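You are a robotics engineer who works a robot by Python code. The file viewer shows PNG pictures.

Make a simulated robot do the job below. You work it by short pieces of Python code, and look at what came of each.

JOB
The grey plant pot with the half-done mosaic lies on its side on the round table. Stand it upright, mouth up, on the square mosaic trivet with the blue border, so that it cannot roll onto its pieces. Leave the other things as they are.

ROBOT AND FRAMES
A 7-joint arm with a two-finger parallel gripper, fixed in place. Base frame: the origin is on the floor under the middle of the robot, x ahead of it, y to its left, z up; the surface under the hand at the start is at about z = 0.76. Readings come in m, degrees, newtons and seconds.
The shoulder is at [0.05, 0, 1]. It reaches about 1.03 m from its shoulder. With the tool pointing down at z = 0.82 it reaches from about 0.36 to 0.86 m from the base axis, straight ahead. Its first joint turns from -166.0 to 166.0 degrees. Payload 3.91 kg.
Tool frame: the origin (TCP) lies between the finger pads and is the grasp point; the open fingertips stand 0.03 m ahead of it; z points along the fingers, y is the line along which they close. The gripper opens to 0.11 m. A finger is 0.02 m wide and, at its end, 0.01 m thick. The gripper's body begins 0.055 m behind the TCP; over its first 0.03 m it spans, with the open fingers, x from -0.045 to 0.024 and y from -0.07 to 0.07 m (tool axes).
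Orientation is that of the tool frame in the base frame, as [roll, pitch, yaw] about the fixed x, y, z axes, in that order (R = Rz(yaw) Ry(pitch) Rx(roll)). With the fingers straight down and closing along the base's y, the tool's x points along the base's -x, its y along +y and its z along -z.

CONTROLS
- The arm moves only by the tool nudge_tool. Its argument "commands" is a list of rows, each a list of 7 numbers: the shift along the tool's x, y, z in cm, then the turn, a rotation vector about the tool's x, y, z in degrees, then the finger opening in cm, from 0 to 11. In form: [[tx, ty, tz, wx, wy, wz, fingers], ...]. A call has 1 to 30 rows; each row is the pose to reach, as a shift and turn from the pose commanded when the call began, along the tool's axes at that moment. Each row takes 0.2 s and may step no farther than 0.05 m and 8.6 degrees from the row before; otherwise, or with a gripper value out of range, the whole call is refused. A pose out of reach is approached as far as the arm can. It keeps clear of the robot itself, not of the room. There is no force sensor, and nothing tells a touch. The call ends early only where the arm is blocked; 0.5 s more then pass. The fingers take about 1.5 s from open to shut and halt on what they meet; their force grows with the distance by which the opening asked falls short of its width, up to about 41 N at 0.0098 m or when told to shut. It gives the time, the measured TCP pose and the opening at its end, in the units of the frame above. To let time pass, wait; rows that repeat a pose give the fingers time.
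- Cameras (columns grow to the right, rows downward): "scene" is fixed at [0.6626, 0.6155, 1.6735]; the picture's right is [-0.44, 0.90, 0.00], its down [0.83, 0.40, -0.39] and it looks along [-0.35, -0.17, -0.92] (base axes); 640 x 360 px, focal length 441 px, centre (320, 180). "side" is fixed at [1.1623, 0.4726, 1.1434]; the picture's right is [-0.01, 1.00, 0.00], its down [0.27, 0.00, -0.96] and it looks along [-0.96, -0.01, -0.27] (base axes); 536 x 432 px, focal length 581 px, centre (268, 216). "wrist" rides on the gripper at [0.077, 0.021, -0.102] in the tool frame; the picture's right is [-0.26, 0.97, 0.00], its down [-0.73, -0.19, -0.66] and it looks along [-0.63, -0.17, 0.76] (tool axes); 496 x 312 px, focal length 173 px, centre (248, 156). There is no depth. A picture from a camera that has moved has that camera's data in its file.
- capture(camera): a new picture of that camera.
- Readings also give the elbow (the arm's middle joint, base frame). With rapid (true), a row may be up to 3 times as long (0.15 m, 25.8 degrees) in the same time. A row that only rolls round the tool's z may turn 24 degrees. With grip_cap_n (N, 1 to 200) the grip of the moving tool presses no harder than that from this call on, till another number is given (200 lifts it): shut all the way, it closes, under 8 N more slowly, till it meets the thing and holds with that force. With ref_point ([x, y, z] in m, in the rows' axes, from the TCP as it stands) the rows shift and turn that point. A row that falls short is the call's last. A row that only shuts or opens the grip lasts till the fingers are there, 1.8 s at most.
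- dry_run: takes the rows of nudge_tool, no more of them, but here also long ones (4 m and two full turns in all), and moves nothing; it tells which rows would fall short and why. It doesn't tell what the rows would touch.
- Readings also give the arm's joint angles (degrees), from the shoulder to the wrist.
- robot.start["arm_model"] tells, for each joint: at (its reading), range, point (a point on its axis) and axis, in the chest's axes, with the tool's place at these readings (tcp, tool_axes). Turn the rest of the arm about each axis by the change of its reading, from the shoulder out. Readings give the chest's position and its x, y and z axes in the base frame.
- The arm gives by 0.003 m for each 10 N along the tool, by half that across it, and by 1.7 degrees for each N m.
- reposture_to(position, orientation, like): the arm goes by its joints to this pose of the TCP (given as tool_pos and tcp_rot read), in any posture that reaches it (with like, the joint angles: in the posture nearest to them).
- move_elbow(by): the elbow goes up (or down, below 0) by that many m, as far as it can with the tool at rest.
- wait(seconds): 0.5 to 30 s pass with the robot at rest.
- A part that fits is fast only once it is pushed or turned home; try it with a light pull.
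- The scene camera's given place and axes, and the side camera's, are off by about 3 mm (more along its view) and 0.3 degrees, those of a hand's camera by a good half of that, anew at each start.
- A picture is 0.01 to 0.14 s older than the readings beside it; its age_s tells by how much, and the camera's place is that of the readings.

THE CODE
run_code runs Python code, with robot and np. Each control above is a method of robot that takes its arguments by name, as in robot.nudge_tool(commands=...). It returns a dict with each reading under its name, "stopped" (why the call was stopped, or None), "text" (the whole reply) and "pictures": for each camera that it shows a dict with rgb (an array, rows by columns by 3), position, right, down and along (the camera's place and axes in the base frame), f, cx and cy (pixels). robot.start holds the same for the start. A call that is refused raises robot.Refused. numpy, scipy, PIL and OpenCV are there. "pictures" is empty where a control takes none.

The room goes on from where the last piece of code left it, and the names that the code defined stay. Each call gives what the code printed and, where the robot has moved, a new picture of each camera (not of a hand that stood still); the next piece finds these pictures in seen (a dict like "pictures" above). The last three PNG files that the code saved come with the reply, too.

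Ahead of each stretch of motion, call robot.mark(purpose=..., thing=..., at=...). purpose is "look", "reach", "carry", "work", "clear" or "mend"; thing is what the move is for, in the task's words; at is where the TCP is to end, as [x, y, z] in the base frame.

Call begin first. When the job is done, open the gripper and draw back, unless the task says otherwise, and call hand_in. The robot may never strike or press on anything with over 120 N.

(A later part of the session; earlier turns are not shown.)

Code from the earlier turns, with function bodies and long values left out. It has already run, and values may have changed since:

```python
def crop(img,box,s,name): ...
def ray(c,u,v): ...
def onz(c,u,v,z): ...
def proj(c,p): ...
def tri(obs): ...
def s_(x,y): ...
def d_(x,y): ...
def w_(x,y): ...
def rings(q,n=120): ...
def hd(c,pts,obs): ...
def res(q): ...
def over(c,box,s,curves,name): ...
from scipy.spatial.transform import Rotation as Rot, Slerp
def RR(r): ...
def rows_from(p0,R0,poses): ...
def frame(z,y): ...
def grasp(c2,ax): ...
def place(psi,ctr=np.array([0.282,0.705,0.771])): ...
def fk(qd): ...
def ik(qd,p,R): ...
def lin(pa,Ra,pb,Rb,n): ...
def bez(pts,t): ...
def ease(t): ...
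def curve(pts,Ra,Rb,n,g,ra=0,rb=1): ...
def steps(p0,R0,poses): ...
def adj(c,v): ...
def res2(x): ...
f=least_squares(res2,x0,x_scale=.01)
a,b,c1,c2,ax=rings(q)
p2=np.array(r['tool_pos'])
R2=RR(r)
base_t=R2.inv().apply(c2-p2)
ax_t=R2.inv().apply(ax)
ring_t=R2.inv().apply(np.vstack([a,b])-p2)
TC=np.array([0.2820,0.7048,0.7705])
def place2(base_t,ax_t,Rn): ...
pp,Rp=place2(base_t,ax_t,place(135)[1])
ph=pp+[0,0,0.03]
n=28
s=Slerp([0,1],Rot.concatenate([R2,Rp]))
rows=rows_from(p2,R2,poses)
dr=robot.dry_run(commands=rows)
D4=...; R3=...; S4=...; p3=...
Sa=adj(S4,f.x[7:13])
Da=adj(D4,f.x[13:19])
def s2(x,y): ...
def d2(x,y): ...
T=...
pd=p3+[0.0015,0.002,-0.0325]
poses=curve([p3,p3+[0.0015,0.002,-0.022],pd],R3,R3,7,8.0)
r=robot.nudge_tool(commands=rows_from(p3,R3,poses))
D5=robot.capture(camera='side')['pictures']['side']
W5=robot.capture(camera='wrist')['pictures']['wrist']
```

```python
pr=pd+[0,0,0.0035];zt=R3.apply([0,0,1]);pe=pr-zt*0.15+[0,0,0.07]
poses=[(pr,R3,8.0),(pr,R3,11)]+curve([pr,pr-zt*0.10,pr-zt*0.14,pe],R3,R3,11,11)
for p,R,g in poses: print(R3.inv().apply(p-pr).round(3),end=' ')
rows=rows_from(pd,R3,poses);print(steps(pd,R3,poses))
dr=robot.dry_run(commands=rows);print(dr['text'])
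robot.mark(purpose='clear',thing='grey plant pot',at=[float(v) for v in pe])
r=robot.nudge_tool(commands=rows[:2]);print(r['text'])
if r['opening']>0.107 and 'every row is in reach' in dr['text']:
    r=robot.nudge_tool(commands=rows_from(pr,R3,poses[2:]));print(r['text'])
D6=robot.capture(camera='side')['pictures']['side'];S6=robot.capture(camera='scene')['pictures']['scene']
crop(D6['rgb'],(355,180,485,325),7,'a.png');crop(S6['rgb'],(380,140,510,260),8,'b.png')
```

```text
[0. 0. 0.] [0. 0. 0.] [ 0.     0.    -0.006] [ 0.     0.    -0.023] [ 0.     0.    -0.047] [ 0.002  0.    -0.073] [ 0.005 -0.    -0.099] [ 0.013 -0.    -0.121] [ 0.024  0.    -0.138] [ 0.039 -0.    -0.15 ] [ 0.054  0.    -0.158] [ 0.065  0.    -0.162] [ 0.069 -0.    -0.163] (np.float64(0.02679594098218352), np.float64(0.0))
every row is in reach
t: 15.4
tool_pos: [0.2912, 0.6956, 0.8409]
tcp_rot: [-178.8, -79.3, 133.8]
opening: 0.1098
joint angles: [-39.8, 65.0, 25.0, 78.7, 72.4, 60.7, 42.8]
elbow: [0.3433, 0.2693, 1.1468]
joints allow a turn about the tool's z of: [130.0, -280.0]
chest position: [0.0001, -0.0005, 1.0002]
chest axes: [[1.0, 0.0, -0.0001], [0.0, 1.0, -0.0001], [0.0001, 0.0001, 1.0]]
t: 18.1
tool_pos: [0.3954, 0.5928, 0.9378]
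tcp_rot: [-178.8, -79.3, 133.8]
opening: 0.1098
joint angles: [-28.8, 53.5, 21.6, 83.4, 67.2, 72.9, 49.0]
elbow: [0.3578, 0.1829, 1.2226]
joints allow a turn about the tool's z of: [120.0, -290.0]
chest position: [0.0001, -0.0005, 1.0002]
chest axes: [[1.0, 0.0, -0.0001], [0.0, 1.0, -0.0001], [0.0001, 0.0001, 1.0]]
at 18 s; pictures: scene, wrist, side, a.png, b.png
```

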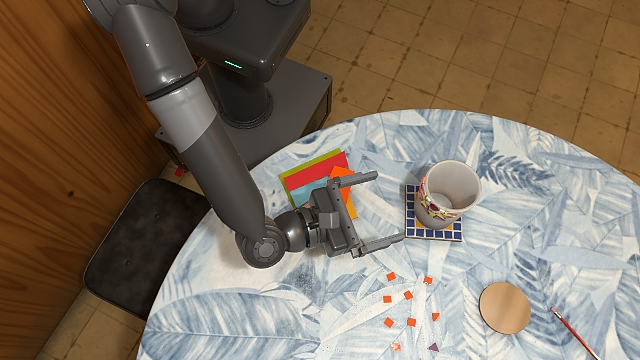

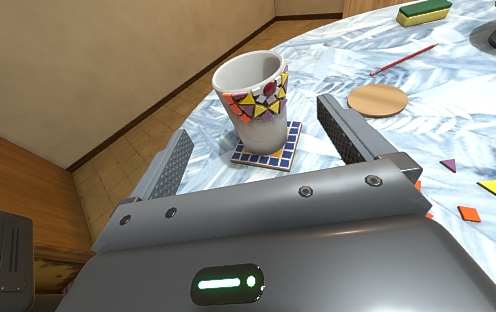

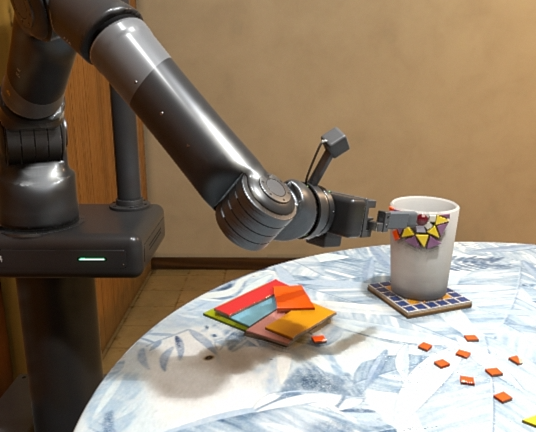

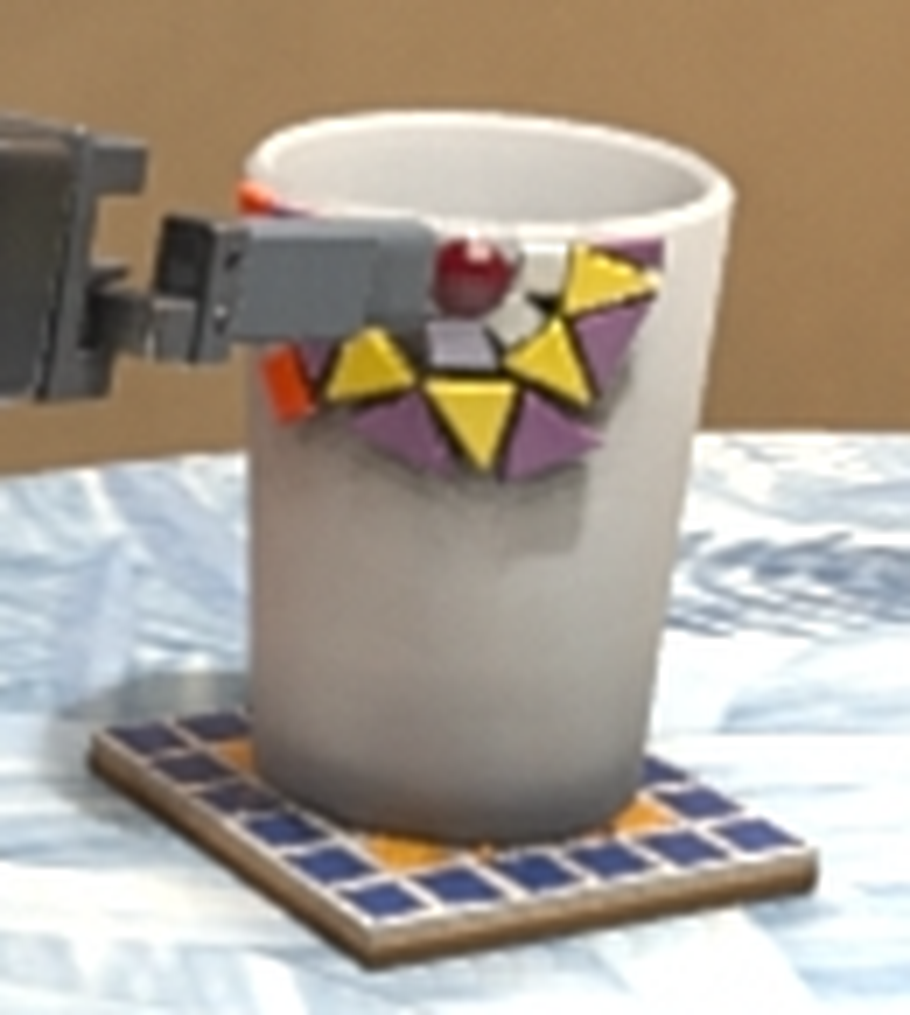

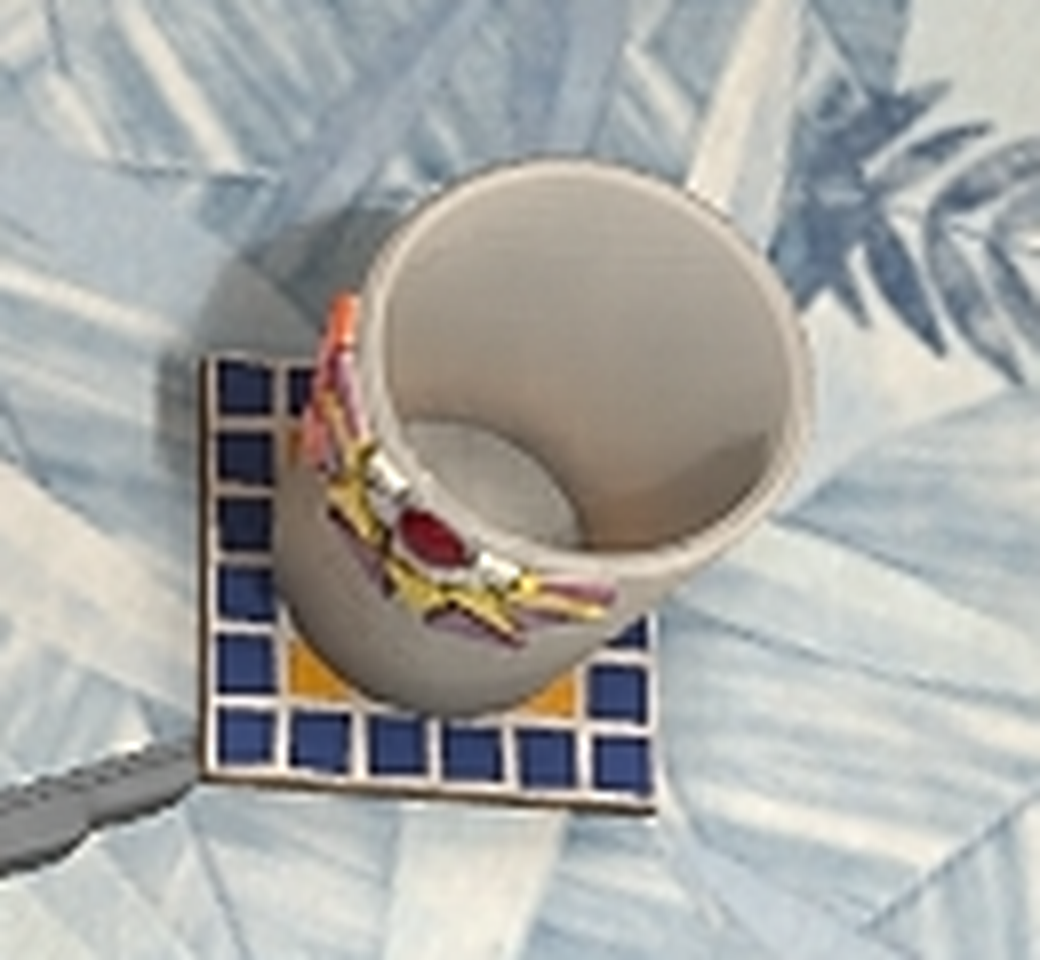

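Request:
hand_in()

```text
Handed in.
```

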